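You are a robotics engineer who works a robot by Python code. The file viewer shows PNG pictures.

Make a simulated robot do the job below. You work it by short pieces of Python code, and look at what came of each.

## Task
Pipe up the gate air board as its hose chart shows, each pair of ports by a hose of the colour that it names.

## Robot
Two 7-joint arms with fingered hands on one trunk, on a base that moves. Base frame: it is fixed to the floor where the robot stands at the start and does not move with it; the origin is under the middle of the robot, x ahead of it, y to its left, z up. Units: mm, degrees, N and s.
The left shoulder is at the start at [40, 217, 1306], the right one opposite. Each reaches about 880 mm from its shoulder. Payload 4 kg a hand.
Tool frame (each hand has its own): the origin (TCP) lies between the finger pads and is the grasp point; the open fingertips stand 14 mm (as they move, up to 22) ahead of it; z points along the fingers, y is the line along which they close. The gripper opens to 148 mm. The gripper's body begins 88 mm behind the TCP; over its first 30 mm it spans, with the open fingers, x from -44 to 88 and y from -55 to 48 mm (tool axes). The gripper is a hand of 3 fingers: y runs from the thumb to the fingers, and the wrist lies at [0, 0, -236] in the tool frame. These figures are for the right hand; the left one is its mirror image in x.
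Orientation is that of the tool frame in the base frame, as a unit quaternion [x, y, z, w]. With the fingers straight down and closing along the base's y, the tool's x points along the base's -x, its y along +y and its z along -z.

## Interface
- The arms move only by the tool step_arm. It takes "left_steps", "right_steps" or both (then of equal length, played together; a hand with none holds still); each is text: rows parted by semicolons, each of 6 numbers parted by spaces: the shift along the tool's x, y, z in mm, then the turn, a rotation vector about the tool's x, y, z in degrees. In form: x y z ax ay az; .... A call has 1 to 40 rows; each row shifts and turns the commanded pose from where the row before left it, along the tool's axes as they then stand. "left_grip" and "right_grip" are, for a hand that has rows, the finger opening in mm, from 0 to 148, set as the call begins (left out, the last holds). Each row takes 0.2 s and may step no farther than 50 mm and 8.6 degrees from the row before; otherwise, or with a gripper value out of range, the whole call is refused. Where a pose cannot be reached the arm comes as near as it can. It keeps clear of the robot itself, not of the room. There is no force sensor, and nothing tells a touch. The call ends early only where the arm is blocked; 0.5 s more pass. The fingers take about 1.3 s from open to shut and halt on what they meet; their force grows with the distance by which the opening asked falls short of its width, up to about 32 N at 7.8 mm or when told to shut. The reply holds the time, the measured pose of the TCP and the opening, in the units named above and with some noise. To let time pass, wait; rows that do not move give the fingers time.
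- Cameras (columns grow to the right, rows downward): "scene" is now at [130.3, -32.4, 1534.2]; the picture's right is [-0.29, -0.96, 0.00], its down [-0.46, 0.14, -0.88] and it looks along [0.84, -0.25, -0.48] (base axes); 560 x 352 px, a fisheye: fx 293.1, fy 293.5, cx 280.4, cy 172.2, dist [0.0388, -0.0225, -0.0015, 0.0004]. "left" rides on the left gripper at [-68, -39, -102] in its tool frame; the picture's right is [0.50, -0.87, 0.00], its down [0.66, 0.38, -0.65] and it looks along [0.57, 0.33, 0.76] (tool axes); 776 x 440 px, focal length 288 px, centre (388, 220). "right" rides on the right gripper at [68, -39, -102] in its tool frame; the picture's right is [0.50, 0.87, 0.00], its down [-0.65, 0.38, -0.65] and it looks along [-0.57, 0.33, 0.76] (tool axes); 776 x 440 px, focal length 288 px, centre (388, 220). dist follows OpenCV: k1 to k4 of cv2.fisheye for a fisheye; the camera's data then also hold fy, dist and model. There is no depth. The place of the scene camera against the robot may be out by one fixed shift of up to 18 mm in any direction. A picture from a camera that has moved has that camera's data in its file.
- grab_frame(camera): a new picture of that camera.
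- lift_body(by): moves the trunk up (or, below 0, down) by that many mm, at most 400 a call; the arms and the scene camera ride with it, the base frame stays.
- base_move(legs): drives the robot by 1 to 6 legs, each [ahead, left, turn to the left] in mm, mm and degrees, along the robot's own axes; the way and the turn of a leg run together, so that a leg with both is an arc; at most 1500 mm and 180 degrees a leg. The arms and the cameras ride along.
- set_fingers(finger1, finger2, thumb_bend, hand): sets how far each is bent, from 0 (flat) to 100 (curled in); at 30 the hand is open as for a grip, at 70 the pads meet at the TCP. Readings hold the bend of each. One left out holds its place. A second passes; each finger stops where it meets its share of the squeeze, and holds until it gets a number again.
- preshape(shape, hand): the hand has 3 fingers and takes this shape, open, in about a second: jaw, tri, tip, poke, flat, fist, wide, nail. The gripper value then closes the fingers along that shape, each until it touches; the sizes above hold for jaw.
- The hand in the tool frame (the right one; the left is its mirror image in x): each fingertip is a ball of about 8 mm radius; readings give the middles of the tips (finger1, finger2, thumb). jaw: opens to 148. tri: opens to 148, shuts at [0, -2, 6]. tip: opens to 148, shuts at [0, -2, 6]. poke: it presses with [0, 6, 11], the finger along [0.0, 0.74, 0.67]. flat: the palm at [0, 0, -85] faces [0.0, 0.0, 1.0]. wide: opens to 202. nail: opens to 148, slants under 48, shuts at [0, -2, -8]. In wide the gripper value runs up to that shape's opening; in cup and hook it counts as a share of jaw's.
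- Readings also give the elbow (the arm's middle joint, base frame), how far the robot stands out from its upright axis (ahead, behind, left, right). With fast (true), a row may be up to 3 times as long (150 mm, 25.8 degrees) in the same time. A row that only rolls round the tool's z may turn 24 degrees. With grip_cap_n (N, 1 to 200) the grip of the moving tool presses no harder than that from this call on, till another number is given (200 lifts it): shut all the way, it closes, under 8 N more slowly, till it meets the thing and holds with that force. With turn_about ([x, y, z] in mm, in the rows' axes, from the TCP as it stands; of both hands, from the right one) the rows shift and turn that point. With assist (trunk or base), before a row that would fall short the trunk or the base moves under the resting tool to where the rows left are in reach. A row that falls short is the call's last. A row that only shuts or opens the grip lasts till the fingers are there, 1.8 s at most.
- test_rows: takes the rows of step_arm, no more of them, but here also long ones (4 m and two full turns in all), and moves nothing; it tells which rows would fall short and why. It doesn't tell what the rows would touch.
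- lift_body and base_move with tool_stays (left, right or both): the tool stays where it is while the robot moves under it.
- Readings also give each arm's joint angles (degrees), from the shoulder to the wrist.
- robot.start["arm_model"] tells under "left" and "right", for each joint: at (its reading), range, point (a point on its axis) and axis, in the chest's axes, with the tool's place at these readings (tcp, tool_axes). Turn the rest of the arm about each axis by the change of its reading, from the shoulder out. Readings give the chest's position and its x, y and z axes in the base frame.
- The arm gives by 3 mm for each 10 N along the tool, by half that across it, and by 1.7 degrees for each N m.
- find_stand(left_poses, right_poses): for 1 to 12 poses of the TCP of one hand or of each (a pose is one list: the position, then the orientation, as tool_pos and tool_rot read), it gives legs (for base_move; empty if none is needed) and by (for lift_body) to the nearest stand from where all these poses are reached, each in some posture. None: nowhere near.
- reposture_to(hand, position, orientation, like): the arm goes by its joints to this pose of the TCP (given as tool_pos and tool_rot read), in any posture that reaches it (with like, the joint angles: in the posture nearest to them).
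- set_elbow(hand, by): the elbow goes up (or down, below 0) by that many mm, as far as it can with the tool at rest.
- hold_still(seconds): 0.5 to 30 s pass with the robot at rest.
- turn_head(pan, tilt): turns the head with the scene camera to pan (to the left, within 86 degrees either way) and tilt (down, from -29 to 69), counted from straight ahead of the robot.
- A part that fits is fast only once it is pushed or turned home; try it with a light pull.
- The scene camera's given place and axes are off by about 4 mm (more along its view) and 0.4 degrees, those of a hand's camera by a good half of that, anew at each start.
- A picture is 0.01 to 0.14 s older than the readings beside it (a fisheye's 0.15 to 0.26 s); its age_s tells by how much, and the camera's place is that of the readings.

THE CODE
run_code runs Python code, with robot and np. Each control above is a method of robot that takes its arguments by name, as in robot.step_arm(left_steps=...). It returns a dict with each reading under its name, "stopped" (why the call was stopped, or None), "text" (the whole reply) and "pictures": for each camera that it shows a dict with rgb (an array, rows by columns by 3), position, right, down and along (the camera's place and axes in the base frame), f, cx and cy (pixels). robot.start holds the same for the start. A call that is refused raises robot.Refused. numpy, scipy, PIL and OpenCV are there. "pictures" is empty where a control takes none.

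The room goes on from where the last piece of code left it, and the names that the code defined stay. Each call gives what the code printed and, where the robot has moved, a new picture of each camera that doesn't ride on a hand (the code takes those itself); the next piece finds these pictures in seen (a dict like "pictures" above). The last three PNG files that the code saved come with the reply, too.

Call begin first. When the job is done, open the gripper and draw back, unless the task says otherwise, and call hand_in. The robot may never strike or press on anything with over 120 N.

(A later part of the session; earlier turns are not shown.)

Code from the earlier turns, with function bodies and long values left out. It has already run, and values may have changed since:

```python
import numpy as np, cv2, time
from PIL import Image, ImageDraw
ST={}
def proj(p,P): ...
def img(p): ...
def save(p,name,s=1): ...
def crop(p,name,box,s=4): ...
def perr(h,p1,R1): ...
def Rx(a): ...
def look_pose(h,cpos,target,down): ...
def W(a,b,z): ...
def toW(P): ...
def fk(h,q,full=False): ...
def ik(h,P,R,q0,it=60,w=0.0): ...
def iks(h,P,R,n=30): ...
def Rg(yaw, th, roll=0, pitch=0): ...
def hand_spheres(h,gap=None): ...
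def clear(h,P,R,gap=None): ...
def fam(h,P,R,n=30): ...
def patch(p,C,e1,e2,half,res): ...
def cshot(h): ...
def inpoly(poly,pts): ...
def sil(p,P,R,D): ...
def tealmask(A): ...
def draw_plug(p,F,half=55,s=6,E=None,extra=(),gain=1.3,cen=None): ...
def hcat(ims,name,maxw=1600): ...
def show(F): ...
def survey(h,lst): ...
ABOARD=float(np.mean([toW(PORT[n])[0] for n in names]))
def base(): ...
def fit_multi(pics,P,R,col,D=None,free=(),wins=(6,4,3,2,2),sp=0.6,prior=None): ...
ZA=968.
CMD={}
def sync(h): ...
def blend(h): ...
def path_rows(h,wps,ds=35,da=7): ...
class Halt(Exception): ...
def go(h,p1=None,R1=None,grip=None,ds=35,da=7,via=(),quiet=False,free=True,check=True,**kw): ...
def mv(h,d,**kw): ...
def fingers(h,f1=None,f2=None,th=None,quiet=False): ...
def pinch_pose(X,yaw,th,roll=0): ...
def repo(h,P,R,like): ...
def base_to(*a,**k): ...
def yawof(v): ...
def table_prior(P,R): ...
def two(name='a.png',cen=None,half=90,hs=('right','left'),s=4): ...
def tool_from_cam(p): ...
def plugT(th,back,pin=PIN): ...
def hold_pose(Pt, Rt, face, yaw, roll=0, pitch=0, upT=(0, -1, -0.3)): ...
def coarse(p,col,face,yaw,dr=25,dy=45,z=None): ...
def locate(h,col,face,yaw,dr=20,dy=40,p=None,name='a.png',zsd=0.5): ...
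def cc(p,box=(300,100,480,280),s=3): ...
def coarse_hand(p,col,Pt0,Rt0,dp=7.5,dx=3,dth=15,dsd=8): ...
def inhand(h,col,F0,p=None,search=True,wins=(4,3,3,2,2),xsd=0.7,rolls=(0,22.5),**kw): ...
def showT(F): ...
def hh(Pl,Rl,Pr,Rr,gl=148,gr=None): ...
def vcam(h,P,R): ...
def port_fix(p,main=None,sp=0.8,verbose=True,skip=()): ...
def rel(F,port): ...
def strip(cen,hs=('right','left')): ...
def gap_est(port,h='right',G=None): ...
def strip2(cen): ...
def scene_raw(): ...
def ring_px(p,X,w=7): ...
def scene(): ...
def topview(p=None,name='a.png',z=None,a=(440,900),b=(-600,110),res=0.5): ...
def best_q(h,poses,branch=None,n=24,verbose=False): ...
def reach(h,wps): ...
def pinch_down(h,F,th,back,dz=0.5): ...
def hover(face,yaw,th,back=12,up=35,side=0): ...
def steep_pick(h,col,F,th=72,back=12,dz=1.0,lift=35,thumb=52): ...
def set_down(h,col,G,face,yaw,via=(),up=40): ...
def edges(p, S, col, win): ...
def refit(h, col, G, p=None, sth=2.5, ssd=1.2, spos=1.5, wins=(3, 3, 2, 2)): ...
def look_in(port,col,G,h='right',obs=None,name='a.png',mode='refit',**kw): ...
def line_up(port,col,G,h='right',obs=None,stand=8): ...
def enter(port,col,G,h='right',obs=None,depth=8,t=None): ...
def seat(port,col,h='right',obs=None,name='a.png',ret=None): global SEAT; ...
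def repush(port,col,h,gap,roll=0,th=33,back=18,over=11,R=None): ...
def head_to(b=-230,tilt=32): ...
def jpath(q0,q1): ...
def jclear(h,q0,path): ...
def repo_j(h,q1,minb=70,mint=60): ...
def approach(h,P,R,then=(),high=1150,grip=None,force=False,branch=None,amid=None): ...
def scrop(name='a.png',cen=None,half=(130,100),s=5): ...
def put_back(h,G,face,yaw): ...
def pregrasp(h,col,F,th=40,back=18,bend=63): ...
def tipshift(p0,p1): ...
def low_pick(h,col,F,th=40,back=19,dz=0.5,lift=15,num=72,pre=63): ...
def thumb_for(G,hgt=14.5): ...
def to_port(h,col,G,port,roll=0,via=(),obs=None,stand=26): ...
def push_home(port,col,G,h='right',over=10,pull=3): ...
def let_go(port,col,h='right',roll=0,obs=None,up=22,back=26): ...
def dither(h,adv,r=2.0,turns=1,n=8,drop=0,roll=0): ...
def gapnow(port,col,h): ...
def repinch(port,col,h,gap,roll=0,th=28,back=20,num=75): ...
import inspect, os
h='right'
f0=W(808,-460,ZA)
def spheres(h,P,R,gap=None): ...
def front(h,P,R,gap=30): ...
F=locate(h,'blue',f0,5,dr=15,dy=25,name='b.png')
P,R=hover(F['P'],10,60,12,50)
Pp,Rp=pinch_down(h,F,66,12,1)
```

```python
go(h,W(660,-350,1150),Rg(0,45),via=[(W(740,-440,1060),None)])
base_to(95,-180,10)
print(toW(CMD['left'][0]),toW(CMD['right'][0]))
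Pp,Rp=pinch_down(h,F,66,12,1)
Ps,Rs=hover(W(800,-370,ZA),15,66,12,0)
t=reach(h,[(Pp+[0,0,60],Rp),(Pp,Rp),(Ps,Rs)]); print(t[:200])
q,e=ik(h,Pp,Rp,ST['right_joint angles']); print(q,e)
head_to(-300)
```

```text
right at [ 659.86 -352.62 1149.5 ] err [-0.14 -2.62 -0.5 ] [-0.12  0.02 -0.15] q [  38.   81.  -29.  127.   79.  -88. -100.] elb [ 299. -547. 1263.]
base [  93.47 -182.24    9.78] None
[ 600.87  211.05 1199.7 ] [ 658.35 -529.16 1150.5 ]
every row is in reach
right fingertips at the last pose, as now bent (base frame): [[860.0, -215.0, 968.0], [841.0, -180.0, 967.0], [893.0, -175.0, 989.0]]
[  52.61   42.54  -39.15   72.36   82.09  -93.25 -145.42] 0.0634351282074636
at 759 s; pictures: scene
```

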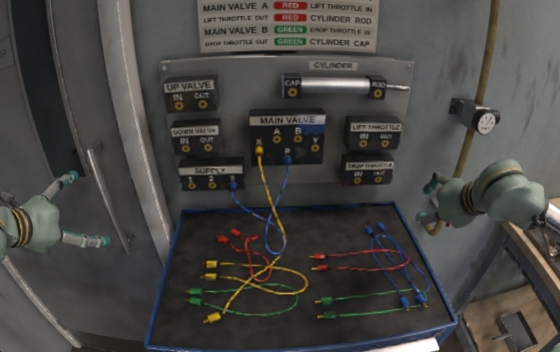

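```python
P,R=hover(F['P'],17,64,12,36,side=-6)
go(h,P,R,via=[(W(720,-460,1090),R)])
F=locate(h,'blue',F['P'],17,dr=6,dy=12,name='a.png')
G=steep_pick(h,'blue',F,th=66,back=12,dz=1,lift=25)
```

```text
right at [ 799.61 -463.08 1014.1 ] err [-0.47 -0.95 -0.33] [ 0.22 -0.27 -0.01] q [  54.   46.  -38.   78.   85.  -96. -142.] elb [ 442. -591. 1165.]
score 1.31 face [ 803.41 -454.26  967.98] yaw 17.2 pitch -0.2 n 62 33 med 0.09 inl 0.95 sd [0.07 0.1  0.16 1.83 0.47 0.34]
right at [ 798.94 -456.28  980.6 ] err [-0.71 -0.86  1.44] [ 0.09  0.04 -0.04] q [  53.   43.  -39.   74.   82.  -94. -144.] elb [ 443. -579. 1151.]
right bend [67.0, 65.0, 52.0] tips [[11.6, 4.2, 7.7], [-16.9, 5.6, 8.1], [0.0, -41.7, 5.5]]
   in tool: face [-3.01 -2.09 12.51] tip [ -4.15 -15.04  17.71] theta 68.1 side -4.7 pinch [-8.59  0.8   1.8 ] n 59 42 med 0.08 sd [0.07 0.19 0.31 5.2  0.82 0.27]
at 769 s; pictures: scene, a.png, b.png
```

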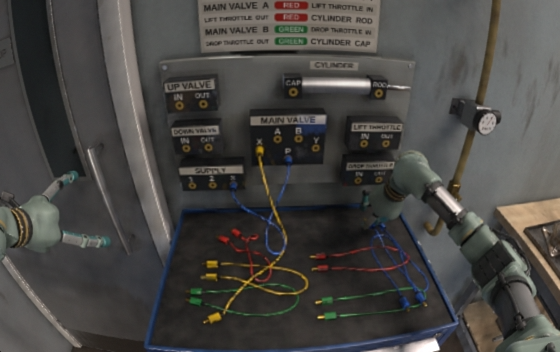

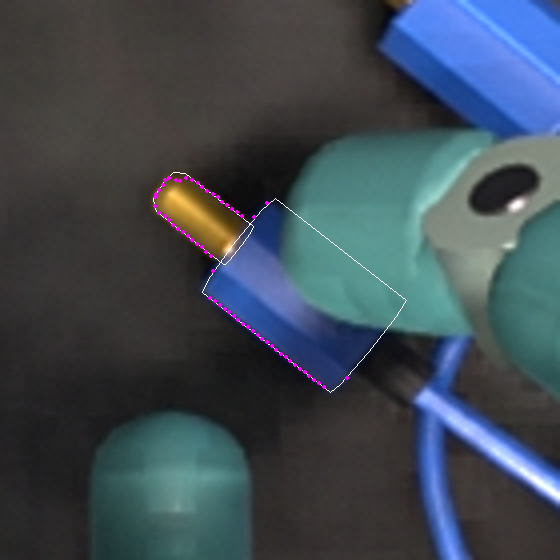

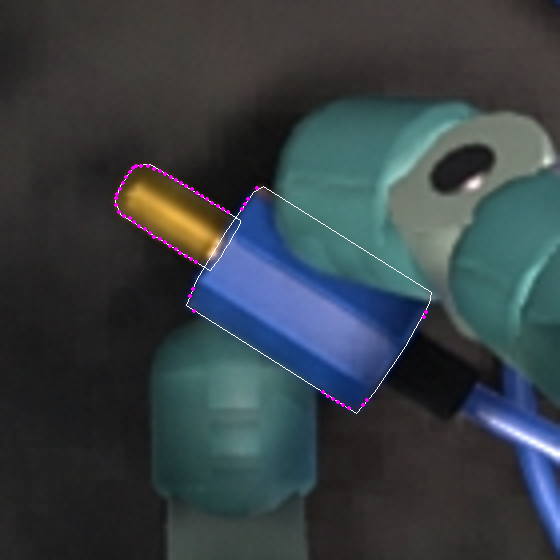

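```python
def relocate(h,col,face,yaw,th=45,up=30,dr=15,dy=36,back=19,thumb=57,name='b.png',via=()):
    fingers(h,58,58,thumb,quiet=True)
    P,R=hover(face,yaw,th,back,up,side=-8)
    go(h,P,R,via=via,ds=25,da=6)
    F=locate(h,col,face,yaw,dr=dr,dy=dy,name=None)
    hcat([img(F['pic']).resize((1100,624),Image.BICUBIC),draw_plug(F['pic'],F,60,4,F['E'][0])],name)
    return F
fs=W(812,-380,ZA)
set_down(h,'blue',G,fs,24,up=20)
F=relocate(h,'blue',fs,24)
```

```text
right at [ 806.6  -385.59 1000.7 ] err [-0.2  -0.49  0.38] [-0.32  0.15 -0.02] q [  59.   36.  -43.   73.   84. -101. -137.] elb [ 475. -535. 1165.]
   in tool: face [-2.87 -1.86 12.54] tip [ -4.42 -14.73  17.85] theta 67.6 side -6.3 pinch [-8.74 -0.06  1.83] n 61 42 med 0.09 sd [0.09 0.17 0.29 2.93 0.7  0.39]
right at [ 800.83 -393.74 1011.5 ] err [-0.62 -0.29  1.13] [-0.17 -0.09  0.08] q [  41.   45.  -33.   92.   68.  -73. -148.] elb [ 408. -596. 1118.]
score 1.56 face [ 812.99 -382.1   967.81] yaw 30.9 pitch -0.0 n 86 28 med 0.12 inl 0.93 sd [0.07 0.12 0.16 1.28 0.41 0.3 ]
at 778 s; pictures: scene, b.png
```

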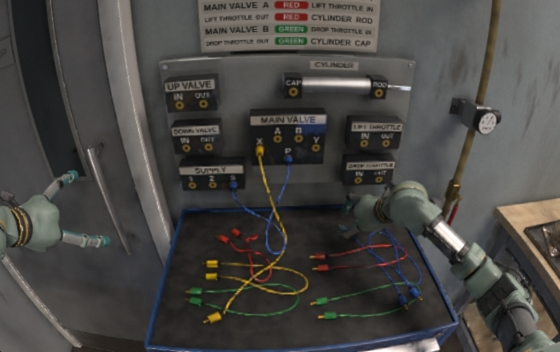

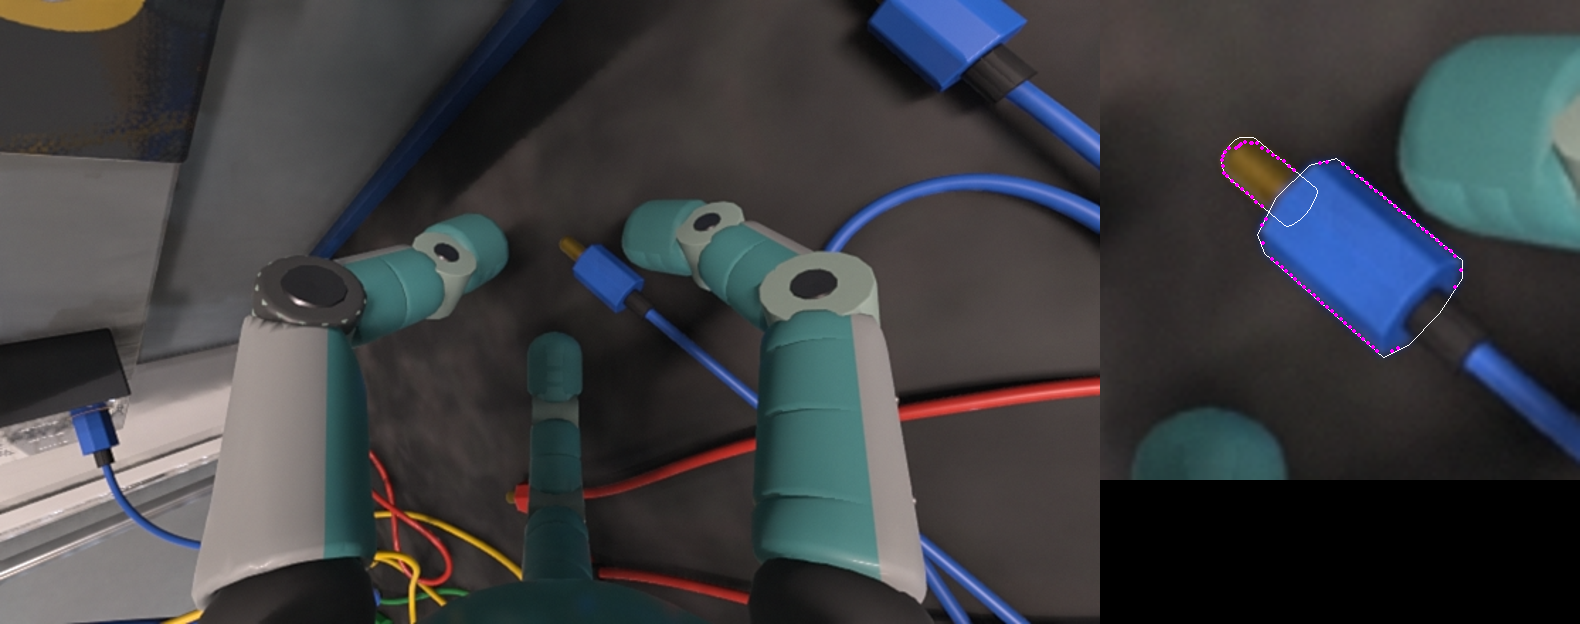

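```python
G=low_pick(h,'blue',F,th=38)
print(ST['right_joint angles'])
```

```text
score 1.52 face [ 812.19 -381.91  967.67] yaw 30.8 pitch 0.4 n 67 26 med 0.14 inl 0.99 sd [0.05 0.23 0.25 1.46 0.37 0.34]
right at [ 799.02 -391.71  981.  ] err [ 0.97 -0.85  0.57] [ 0.18 -0.12  0.05] q [  34.   46.  -30.   88.   70.  -55. -167.] elb [ 382. -603. 1101.]
right bend [66.0, 66.0, 56.0] tips [[13.0, 2.1, 8.2], [-13.1, 2.9, 8.2], [0.1, -32.7, 6.7]]
   in tool: face [-0.43 -5.5  23.56] tip [ -0.58 -13.55  35.02] theta 35.1 side -0.6 pinch [-17.17  -0.31   2.28] n 48 25 med 0.12 sd [0.08 0.39 0.4  2.01 0.62 0.4 ]
[35.2, 46.6, -30.5, 90.1, 70.3, -57.2, -164.8]
at 786 s; pictures: scene, b.png
```

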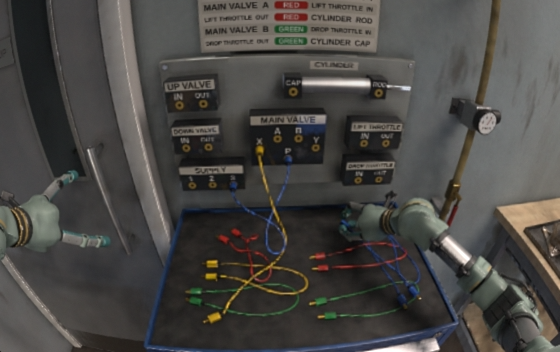

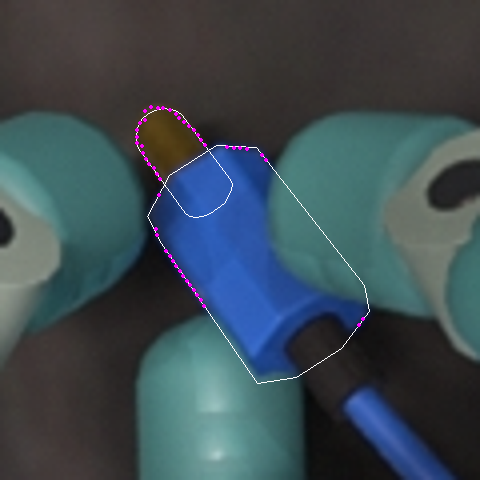

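```python
def carry(h,G,pts,ds=20,da=5,**kw):
    wps=[hold_pose(G['Pt'],G['Rt'],W(*p[:3]),p[3],p[4] if len(p)>4 else 0) for p in pts]
    return go(h,*wps[-1],via=wps[:-1],ds=ds,da=da,**kw)
carry(h,G,[(790,-375,1040,15),(770,-370,1150,5),(760,-370,1300,0)],ds=15)
scrop('a.png',W(700,-400,1050),half=(150,110),s=4)
```

```text
right at [ 738.1  -370.73 1308.4 ] err [ 0.54 -0.57 -0.65] [-0.22  0.09  0.06] q [  74.   41.  -36.  117.   95. -143.  -75.] elb [ 490. -563. 1251.]
at 792 s; pictures: scene, a.png
```

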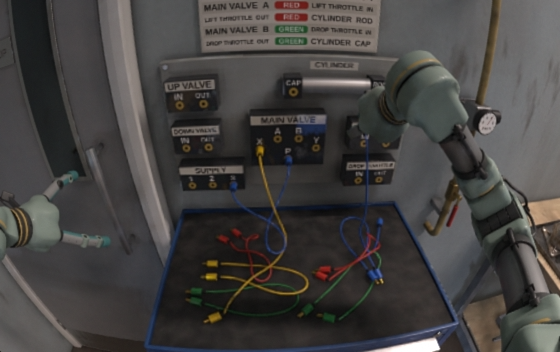

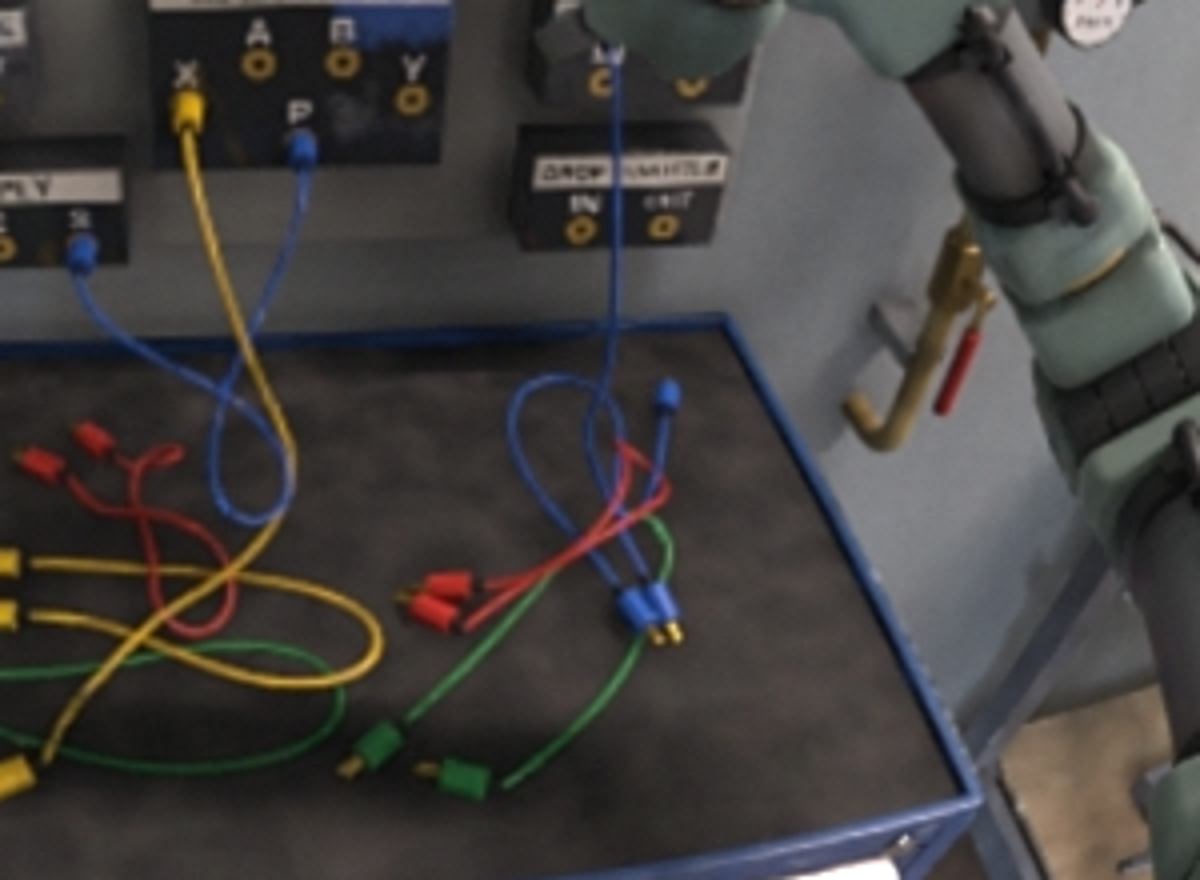

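```python
p=cshot('right'); save(p,'a.png',2)
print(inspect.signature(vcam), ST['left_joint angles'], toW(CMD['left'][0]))
cp=W(560,-230,1170); tg=W(690,-450,990)
for dn in ([0,0,-1],):
    P,R=look_pose('left',cp,tg,dn); print(toW(P),toW(R[:,2]),clear('left',P,R,148),reach('left',[(P,R)])[:150])
```

```text
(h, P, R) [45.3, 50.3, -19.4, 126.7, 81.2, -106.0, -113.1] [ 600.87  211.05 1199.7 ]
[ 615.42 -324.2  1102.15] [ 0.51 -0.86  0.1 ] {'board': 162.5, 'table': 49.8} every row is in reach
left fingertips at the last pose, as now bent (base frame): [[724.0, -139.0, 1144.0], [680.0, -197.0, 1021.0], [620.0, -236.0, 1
at 792 s; pictures: scene, a.png
```

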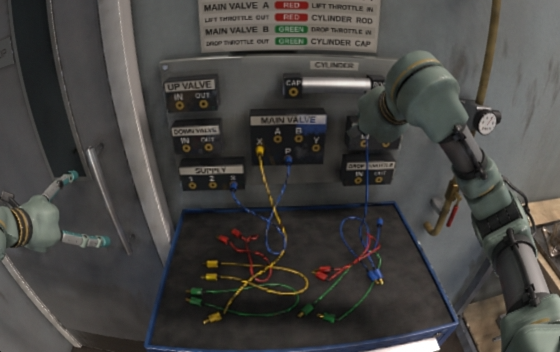

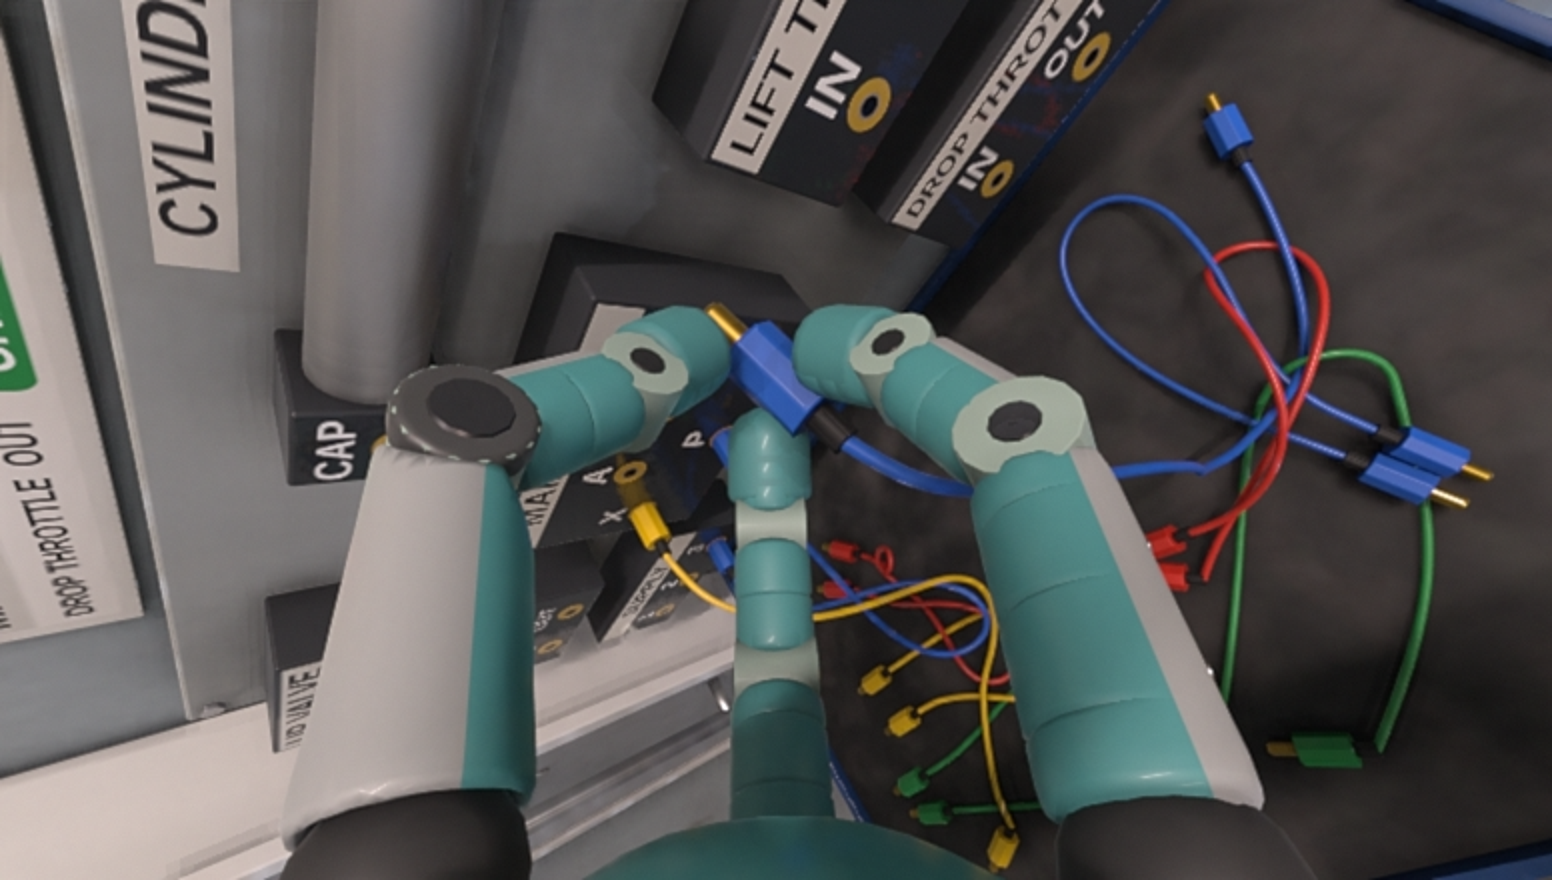

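```python
crop(p,'a.png',(520,70,776,320),5)
cp=W(540,-200,1200); tg=W(690,-450,990)
P,R=look_pose('left',cp,tg,[0,0,-1])
print(toW(P),clear('left',P,R,148))
go('left',P,R,via=[(W(560,0,1230),R)])
q=cshot('left'); c=proj(q,W(690,-450,1000)); print(c)
crop(q,'b.png',(int(c[0]-130),int(c[1]-110),int(c[0]+130),int(c[1]+90)),5)
```

```text
[ 595.68 -293.2  1131.  ] {'board': 182.3, 'table': 78.7}
left at [ 594.1  -294.24 1130.2 ] err [-1.58 -1.04 -0.8 ] [ 0.18 -0.12 -0.26] q [  55.   17.  -82.  106.  -29.  -18. -147.] elb [ 372.  172. 1103.]
[387.09 214.37]
at 798 s; pictures: scene, a.png, b.png
```

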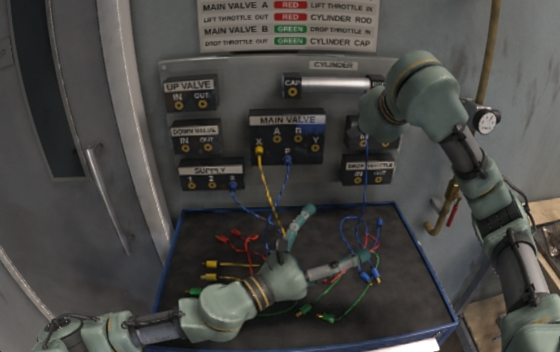

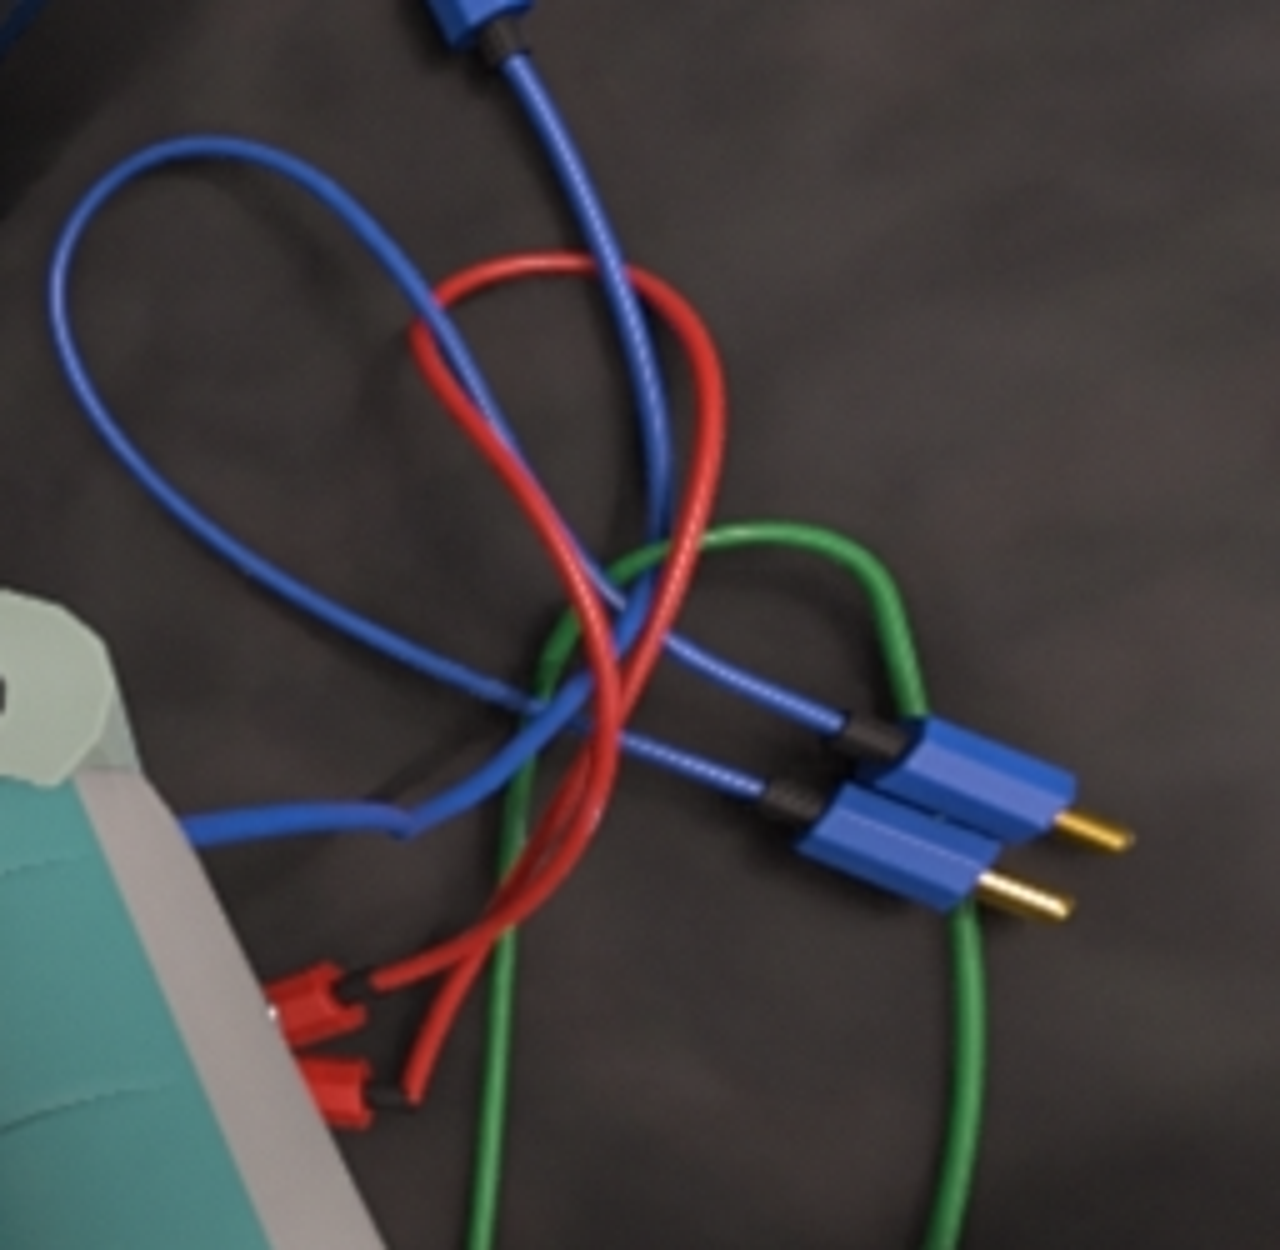

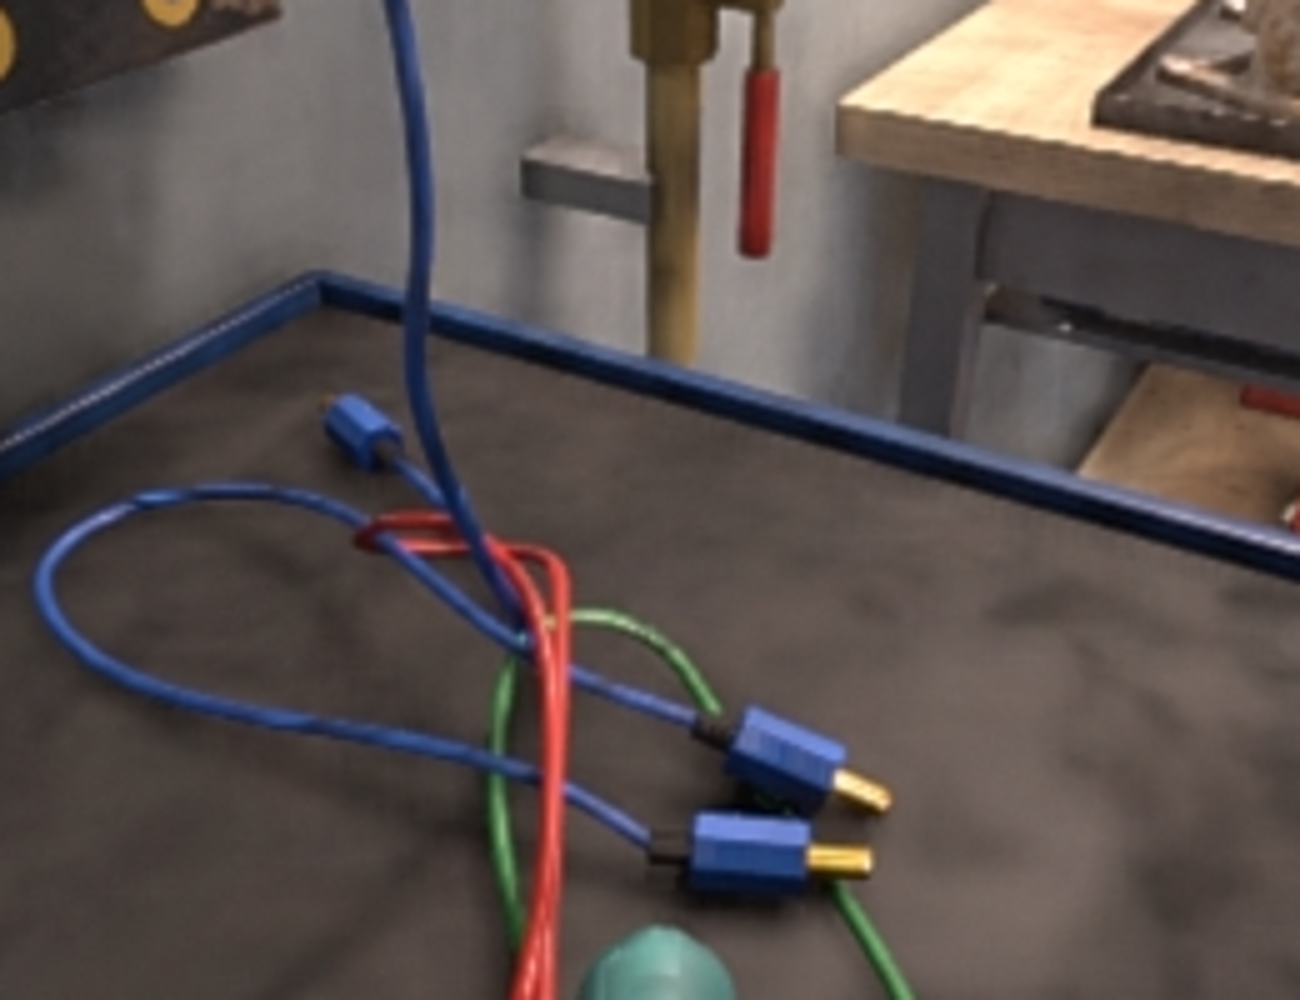

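```python
PARKL=(W(560,260,1250),None)
Rl=Rg(-20,35)
go('left',W(560,230,1250),Rl,via=[(W(560,-100,1230),None)])
carry(h,G,[(700,-340,1270,0),(620,-300,1230,0),(590,-270,1230,0)],ds=12)
def two(name='a.png',cen=W(700,-400,1020),half=(110,90),h='right'):
    scrop('tmp.png',cen,half=half,s=3); a=Image.open('tmp.png').copy(); os.remove('tmp.png')
    p=cshot(h); b=img(p).resize((int(776*a.height/440),a.height),Image.BICUBIC); hcat([a,b],name); return p
p=two()
```

```text
left at [ 559.39  231.57 1250.5 ] err [-0.61  1.57  0.5 ] [ 0.14  0.02 -0.11] q [ 124.   80. -113.  119.  102.  -49. -154.] elb [ 118.  402. 1350.]
Traceback (most recent call last):
  File "code126", line 4, in <module>
    carry(h,G,[(700,-340,1270,0),(620,-300,1230,0),(590,-270,1230,0)],ds=12)
    ~~~~~^^^^^^^^^^^^^^^^^^^^^^^^^^^^^^^^^^^^^^^^^^^^^^^^^^^^^^^^^^^^^^^^^^^
  File "code123", line 3, in carry
    return go(h,*wps[-1],via=wps[:-1],ds=ds,da=da,**kw)
Halt: right hand would fall short: row 15, 16, 17, 18, 19 (row 15: joint 4 at its end (1 is at the shoulder); short by 5.0 mm and 0.0 degrees; the last pose is in reach with the trunk moved by -100.0 mm; with assist the robot looks for a place from which the rows are in reach)
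right fingertips at the last pose, as now bent (base frame): [[619.0, -154.0, 1232.0], [613.0, -129.0, 1232.0], [628.0, -139.0, 1254.0]]
at 803 s; pictures: scene
```

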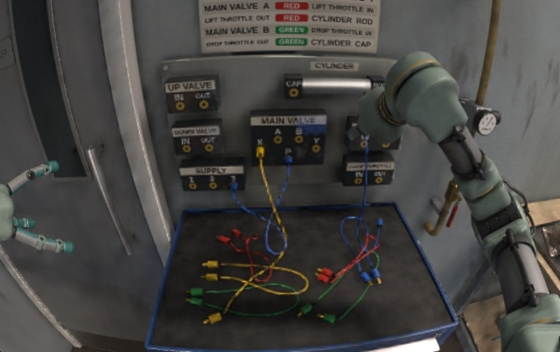

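```python
def two(name='a.png',cen=W(700,-400,1020),half=(110,90),h='right'):
    scrop('tmp.png',cen,half=half,s=3); a=Image.open('tmp.png').copy(); os.remove('tmp.png')
    p=cshot(h); b=img(p).resize((int(776*a.height/440),a.height),Image.BICUBIC); hcat([a,b],name); return p
carry(h,G,[(700,-330,1260,10),(640,-250,1190,20),(620,-200,1160,25)],ds=12)
p=two()
```

```text
right at [ 600.77 -208.39 1168.5 ] err [ 1.05  1.24 -0.55] [0.21 0.09 0.13] q [  55.   31.  -45.  144.   84. -139.  -70.] elb [ 473. -504. 1135.]
at 812 s; pictures: scene, a.png
```

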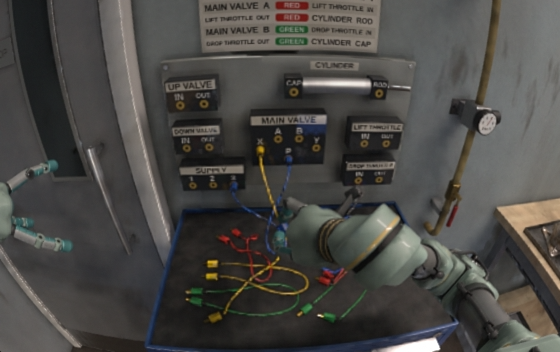

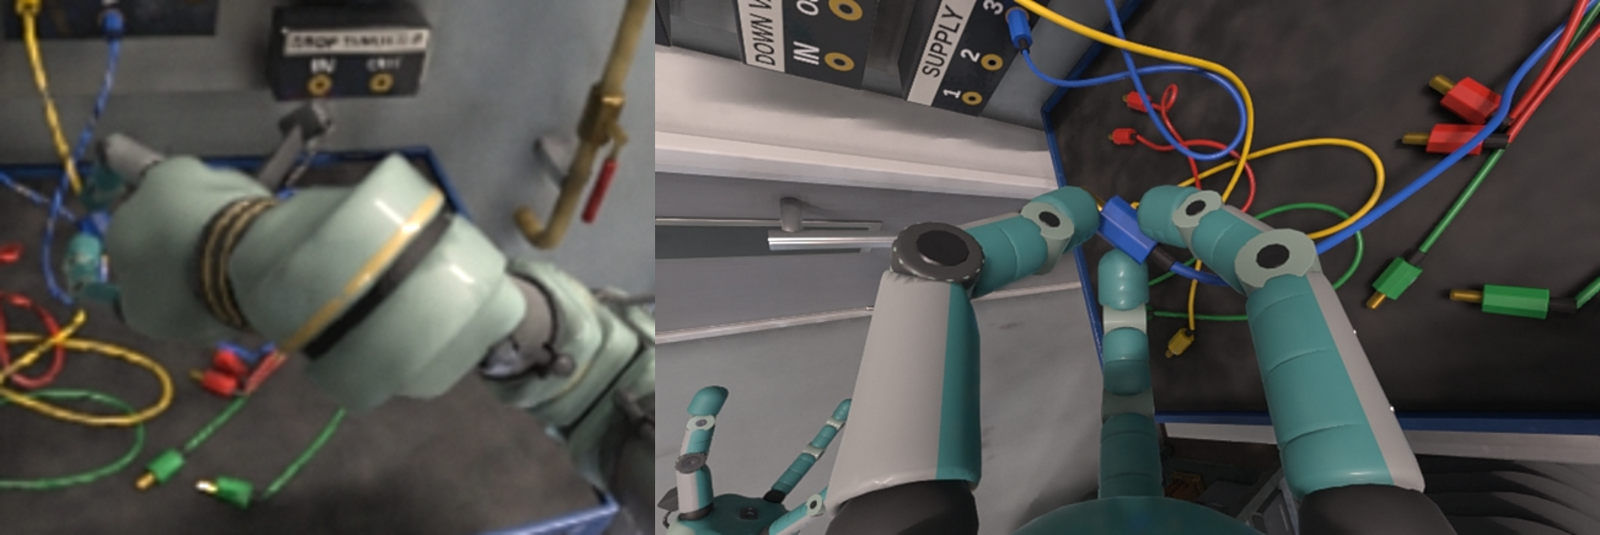

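```python
carry(h,G,[(680,-180,1140,15)],ds=12)
base_to(95,-90,10); 
base_to(95,0,10); head_to(-300)
print(toW(CMD[h][0]))
p=two(cen=W(700,-330,1020),half=(120,90))
```

```text
right at [ 658.12 -184.37 1148.3 ] err [-0.24  1.59 -0.75] [-0.06 -0.13  0.07] q [  54.   23.  -48.  131.   70. -139.  -72.] elb [ 477. -455. 1114.]
base [ 93.05 -87.16   9.58] None
base [96.07 -2.56  9.68] None
[ 662.19   -9.2  1148.9 ]
at 827 s; pictures: scene, a.png
```

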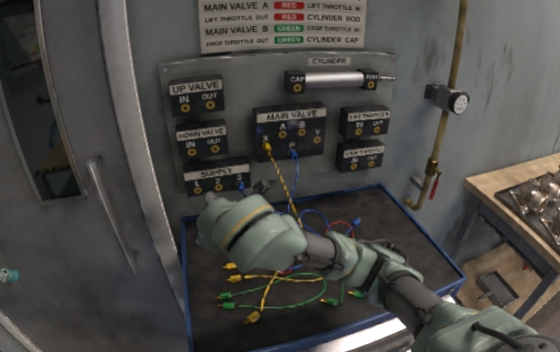

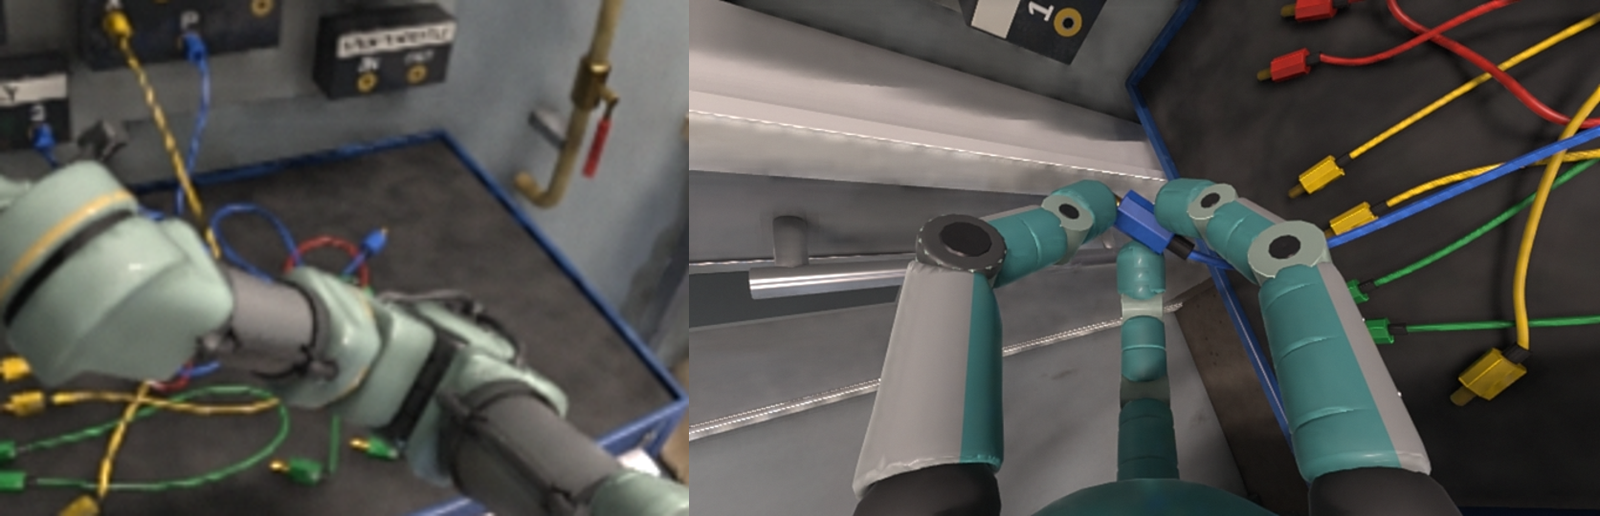

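```python
G=to_port(h,'blue',G,'S2',0,via=[(W(720,-20,1125),5,0)])
G2,ims=line_up('S2','blue',G,h,None,stand=9)
hcat(ims,'a.png')
```

```text
right at [ 785.61  -28.48 1113.2 ] err [-0.49  3.06 -0.54] [ 0.02 -0.04  0.1 ] q [  59.   22.  -54.  103.   50. -115.  -81.] elb [ 499. -270. 1142.]
   rings [('DIN', 9.6, 60), ('S2', 9.66, 60)] cam fix [-0.42 -0.79  1.83]
   in tool: face [ -1.45 -11.41  16.78] tip [ -3.05 -24.22  22.19] theta 67.1 side -6.5 pinch [-16.6    0.14   2.4 ] n 25 3 med 0.10 sd [0.33 0.46 0.58 6.12 1.71 1.15]
   tip-port [-30.14   5.48  16.  ] yaw 7.3 pitch 31.8
   rings [] cam fix [0. 0. 0.]
   tip-port [-8.87  0.07 -0.76] yaw 0.2 pitch 0.1
at 837 s; pictures: scene, a.png
```

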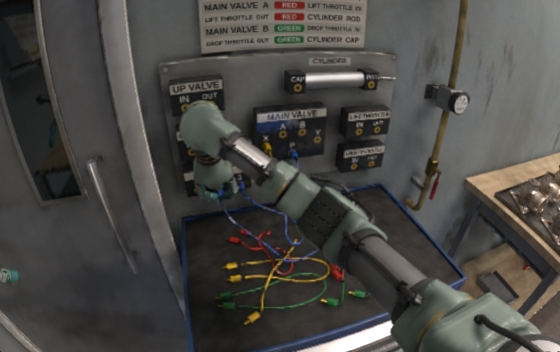

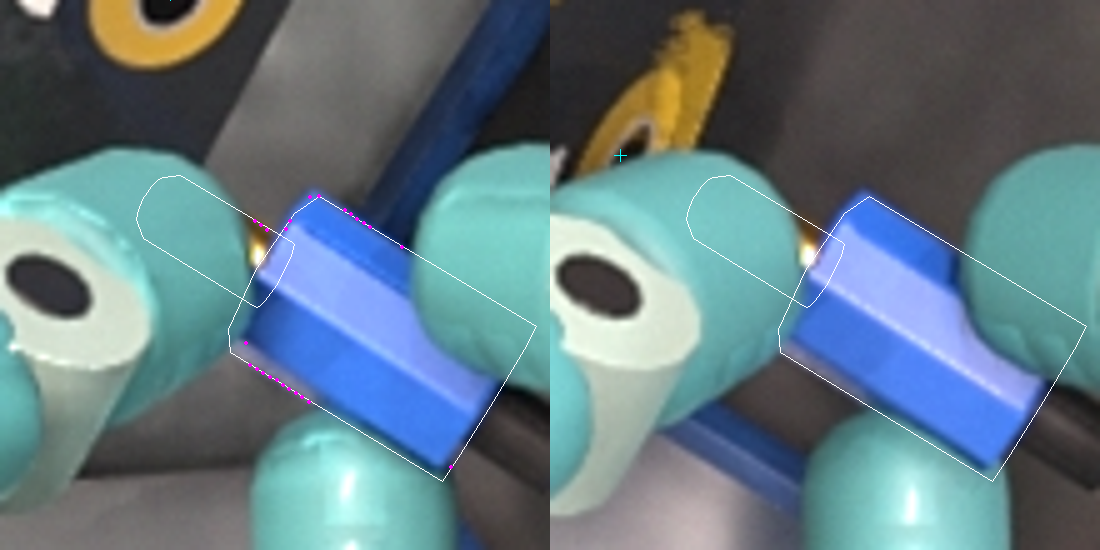

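```python
print(perr(h,*CMD[h]), front(h,*CMD[h],gap=14), ST['right_fingertips'])
mv(h,(-40,0,0),ds=10)
go(h,W(760,-45,1100),Rg(0,35),ds=12,da=5)
ims=[]
for b in (62,64,66,68):
    fingers(h,th=b); p=cshot(h); ims.append(img(p).crop((320,120,460,260)).resize((400,400),Image.BICUBIC))
hcat(ims,'a.png')
```

```text
(array([ 0.6 , -0.44,  0.27]), array([0.03, 0.02, 0.18])) {'hi': 845.7, 'lo': None} [[13.0, 2.1, 8.2], [-12.1, 3.6, 8.1], [0.1, -22.6, 5.5]]
right at [ 768.4  -32.3 1116.3] err [ 0.38 -0.5   0.77] [0.03 0.01 0.18] q [  71.   15.  -48.   81.   95. -144.  -67.] elb [ 528. -220. 1206.]
right at [ 759.81  -44.96 1100.7 ] err [-0.19  0.04  0.7 ] [ 0.03  0.12 -0.05] q [  56.   26.  -54.  110.   51. -118.  -78.] elb [ 482. -292. 1129.]
right bend [66.0, 66.0, 62.0] tips [[13.0, 2.1, 8.2], [-12.1, 3.6, 8.1], [0.1, -22.6, 5.5]]
right bend [66.0, 66.0, 66.0] tips [[13.8, 3.7, 8.3], [-12.1, 3.6, 8.1], [0.3, -15.0, 5.8]]
right bend [66.0, 66.0, 67.0] tips [[13.8, 3.7, 8.3], [-12.1, 3.6, 8.1], [-0.4, -13.5, 4.9]]
right bend [66.0, 66.0, 69.0] tips [[12.7, 5.3, 9.2], [-13.6, 4.9, 9.2], [-0.4, -11.1, 7.0]]
at 848 s; pictures: scene, a.png
```

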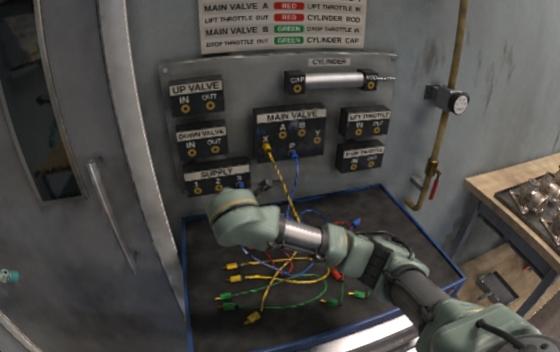

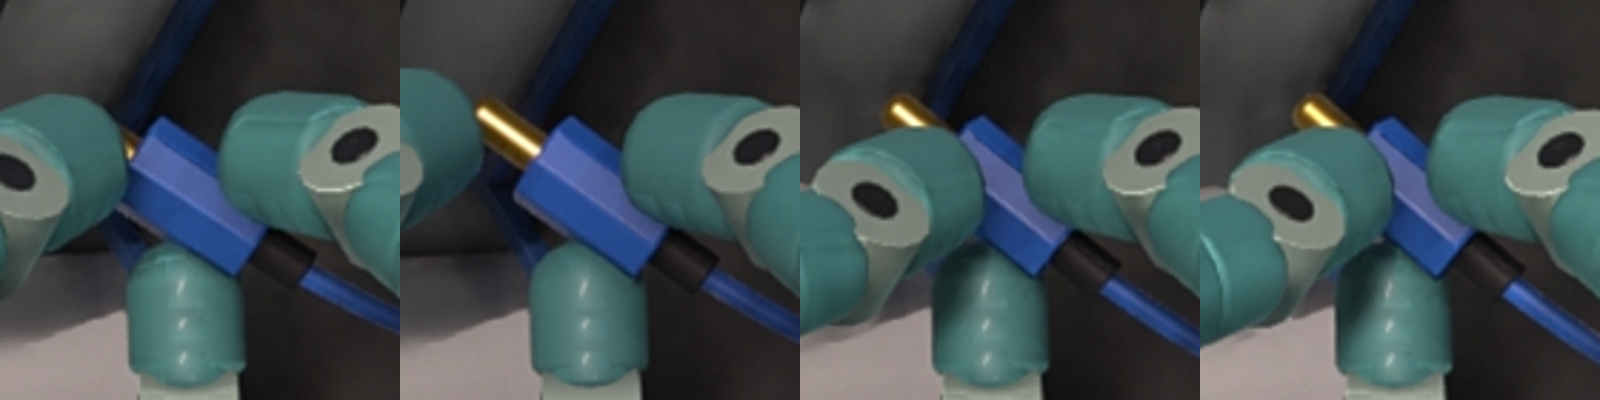

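```python
fingers(h,th=70); 
fingers(h,th=61)
tips=np.array(ST[h+'_fingertips']); mid=(tips[0]+tips[1])/2
p,G=inhand(h,'blue',plugT(50,16.5,mid+[0,2,1.5]),dp=4); showT(G)
draw_plug(p,G,60,4,G['E'][0]).save('b.png')
```

```text
right bend [65.0, 65.0, 70.0] tips [[12.7, 7.9, 9.1], [-13.2, 8.2, 8.3], [-0.1, -8.2, 6.2]]
right bend [66.0, 66.0, 61.0] tips [[12.7, 3.8, 8.8], [-12.7, 4.4, 9.5], [-0.2, -25.1, 6.4]]
   in tool: face [-0.85 -9.8  20.23] tip [ -1.54 -21.79  27.42] theta 59.0 side -2.8 pinch [-17.64   0.52   2.28] n 51 19 med 0.09 sd [0.29 0.36 0.4  3.11 1.11 0.33]
at 850 s; pictures: scene, b.png
```

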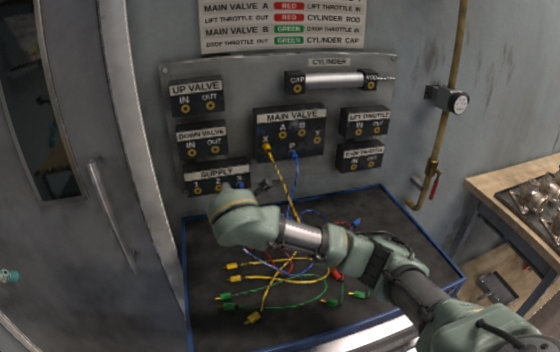

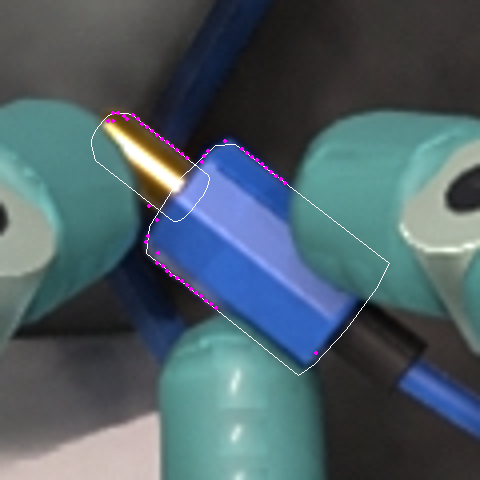

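```python
go(h,W(785,-25,1075),Rg(0,32),ds=12,da=5)
p=port_fix(cshot(h),'S2')
A=patch(p,W(848.5,-10,1105),W(0,-1,0),np.array([0,0,-1.]),(60,40),0.125)
im=Image.fromarray(np.clip(A*1.6,0,255).astype(np.uint8)); d=ImageDraw.Draw(im)
for z in range(1070,1141,5):
    v=(1145-z)*8; d.line([0,v,20,v],fill='cyan'); d.text((22,v-5),str(z),fill='cyan')
im.save('a.png'); save(p,'b.png',1.5)
```

```text
right at [ 784.33  -26.87 1074.5 ] err [-0.67 -1.87 -0.5 ] [-0.1   0.18 -0.04] q [  56.   24.  -59.  102.   40. -107.  -80.] elb [ 486. -278. 1123.]
   rings [('S2', 9.65, 60)] cam fix [-0.35  0.23 -0.4 ]
at 852 s; pictures: scene, a.png, b.png
```

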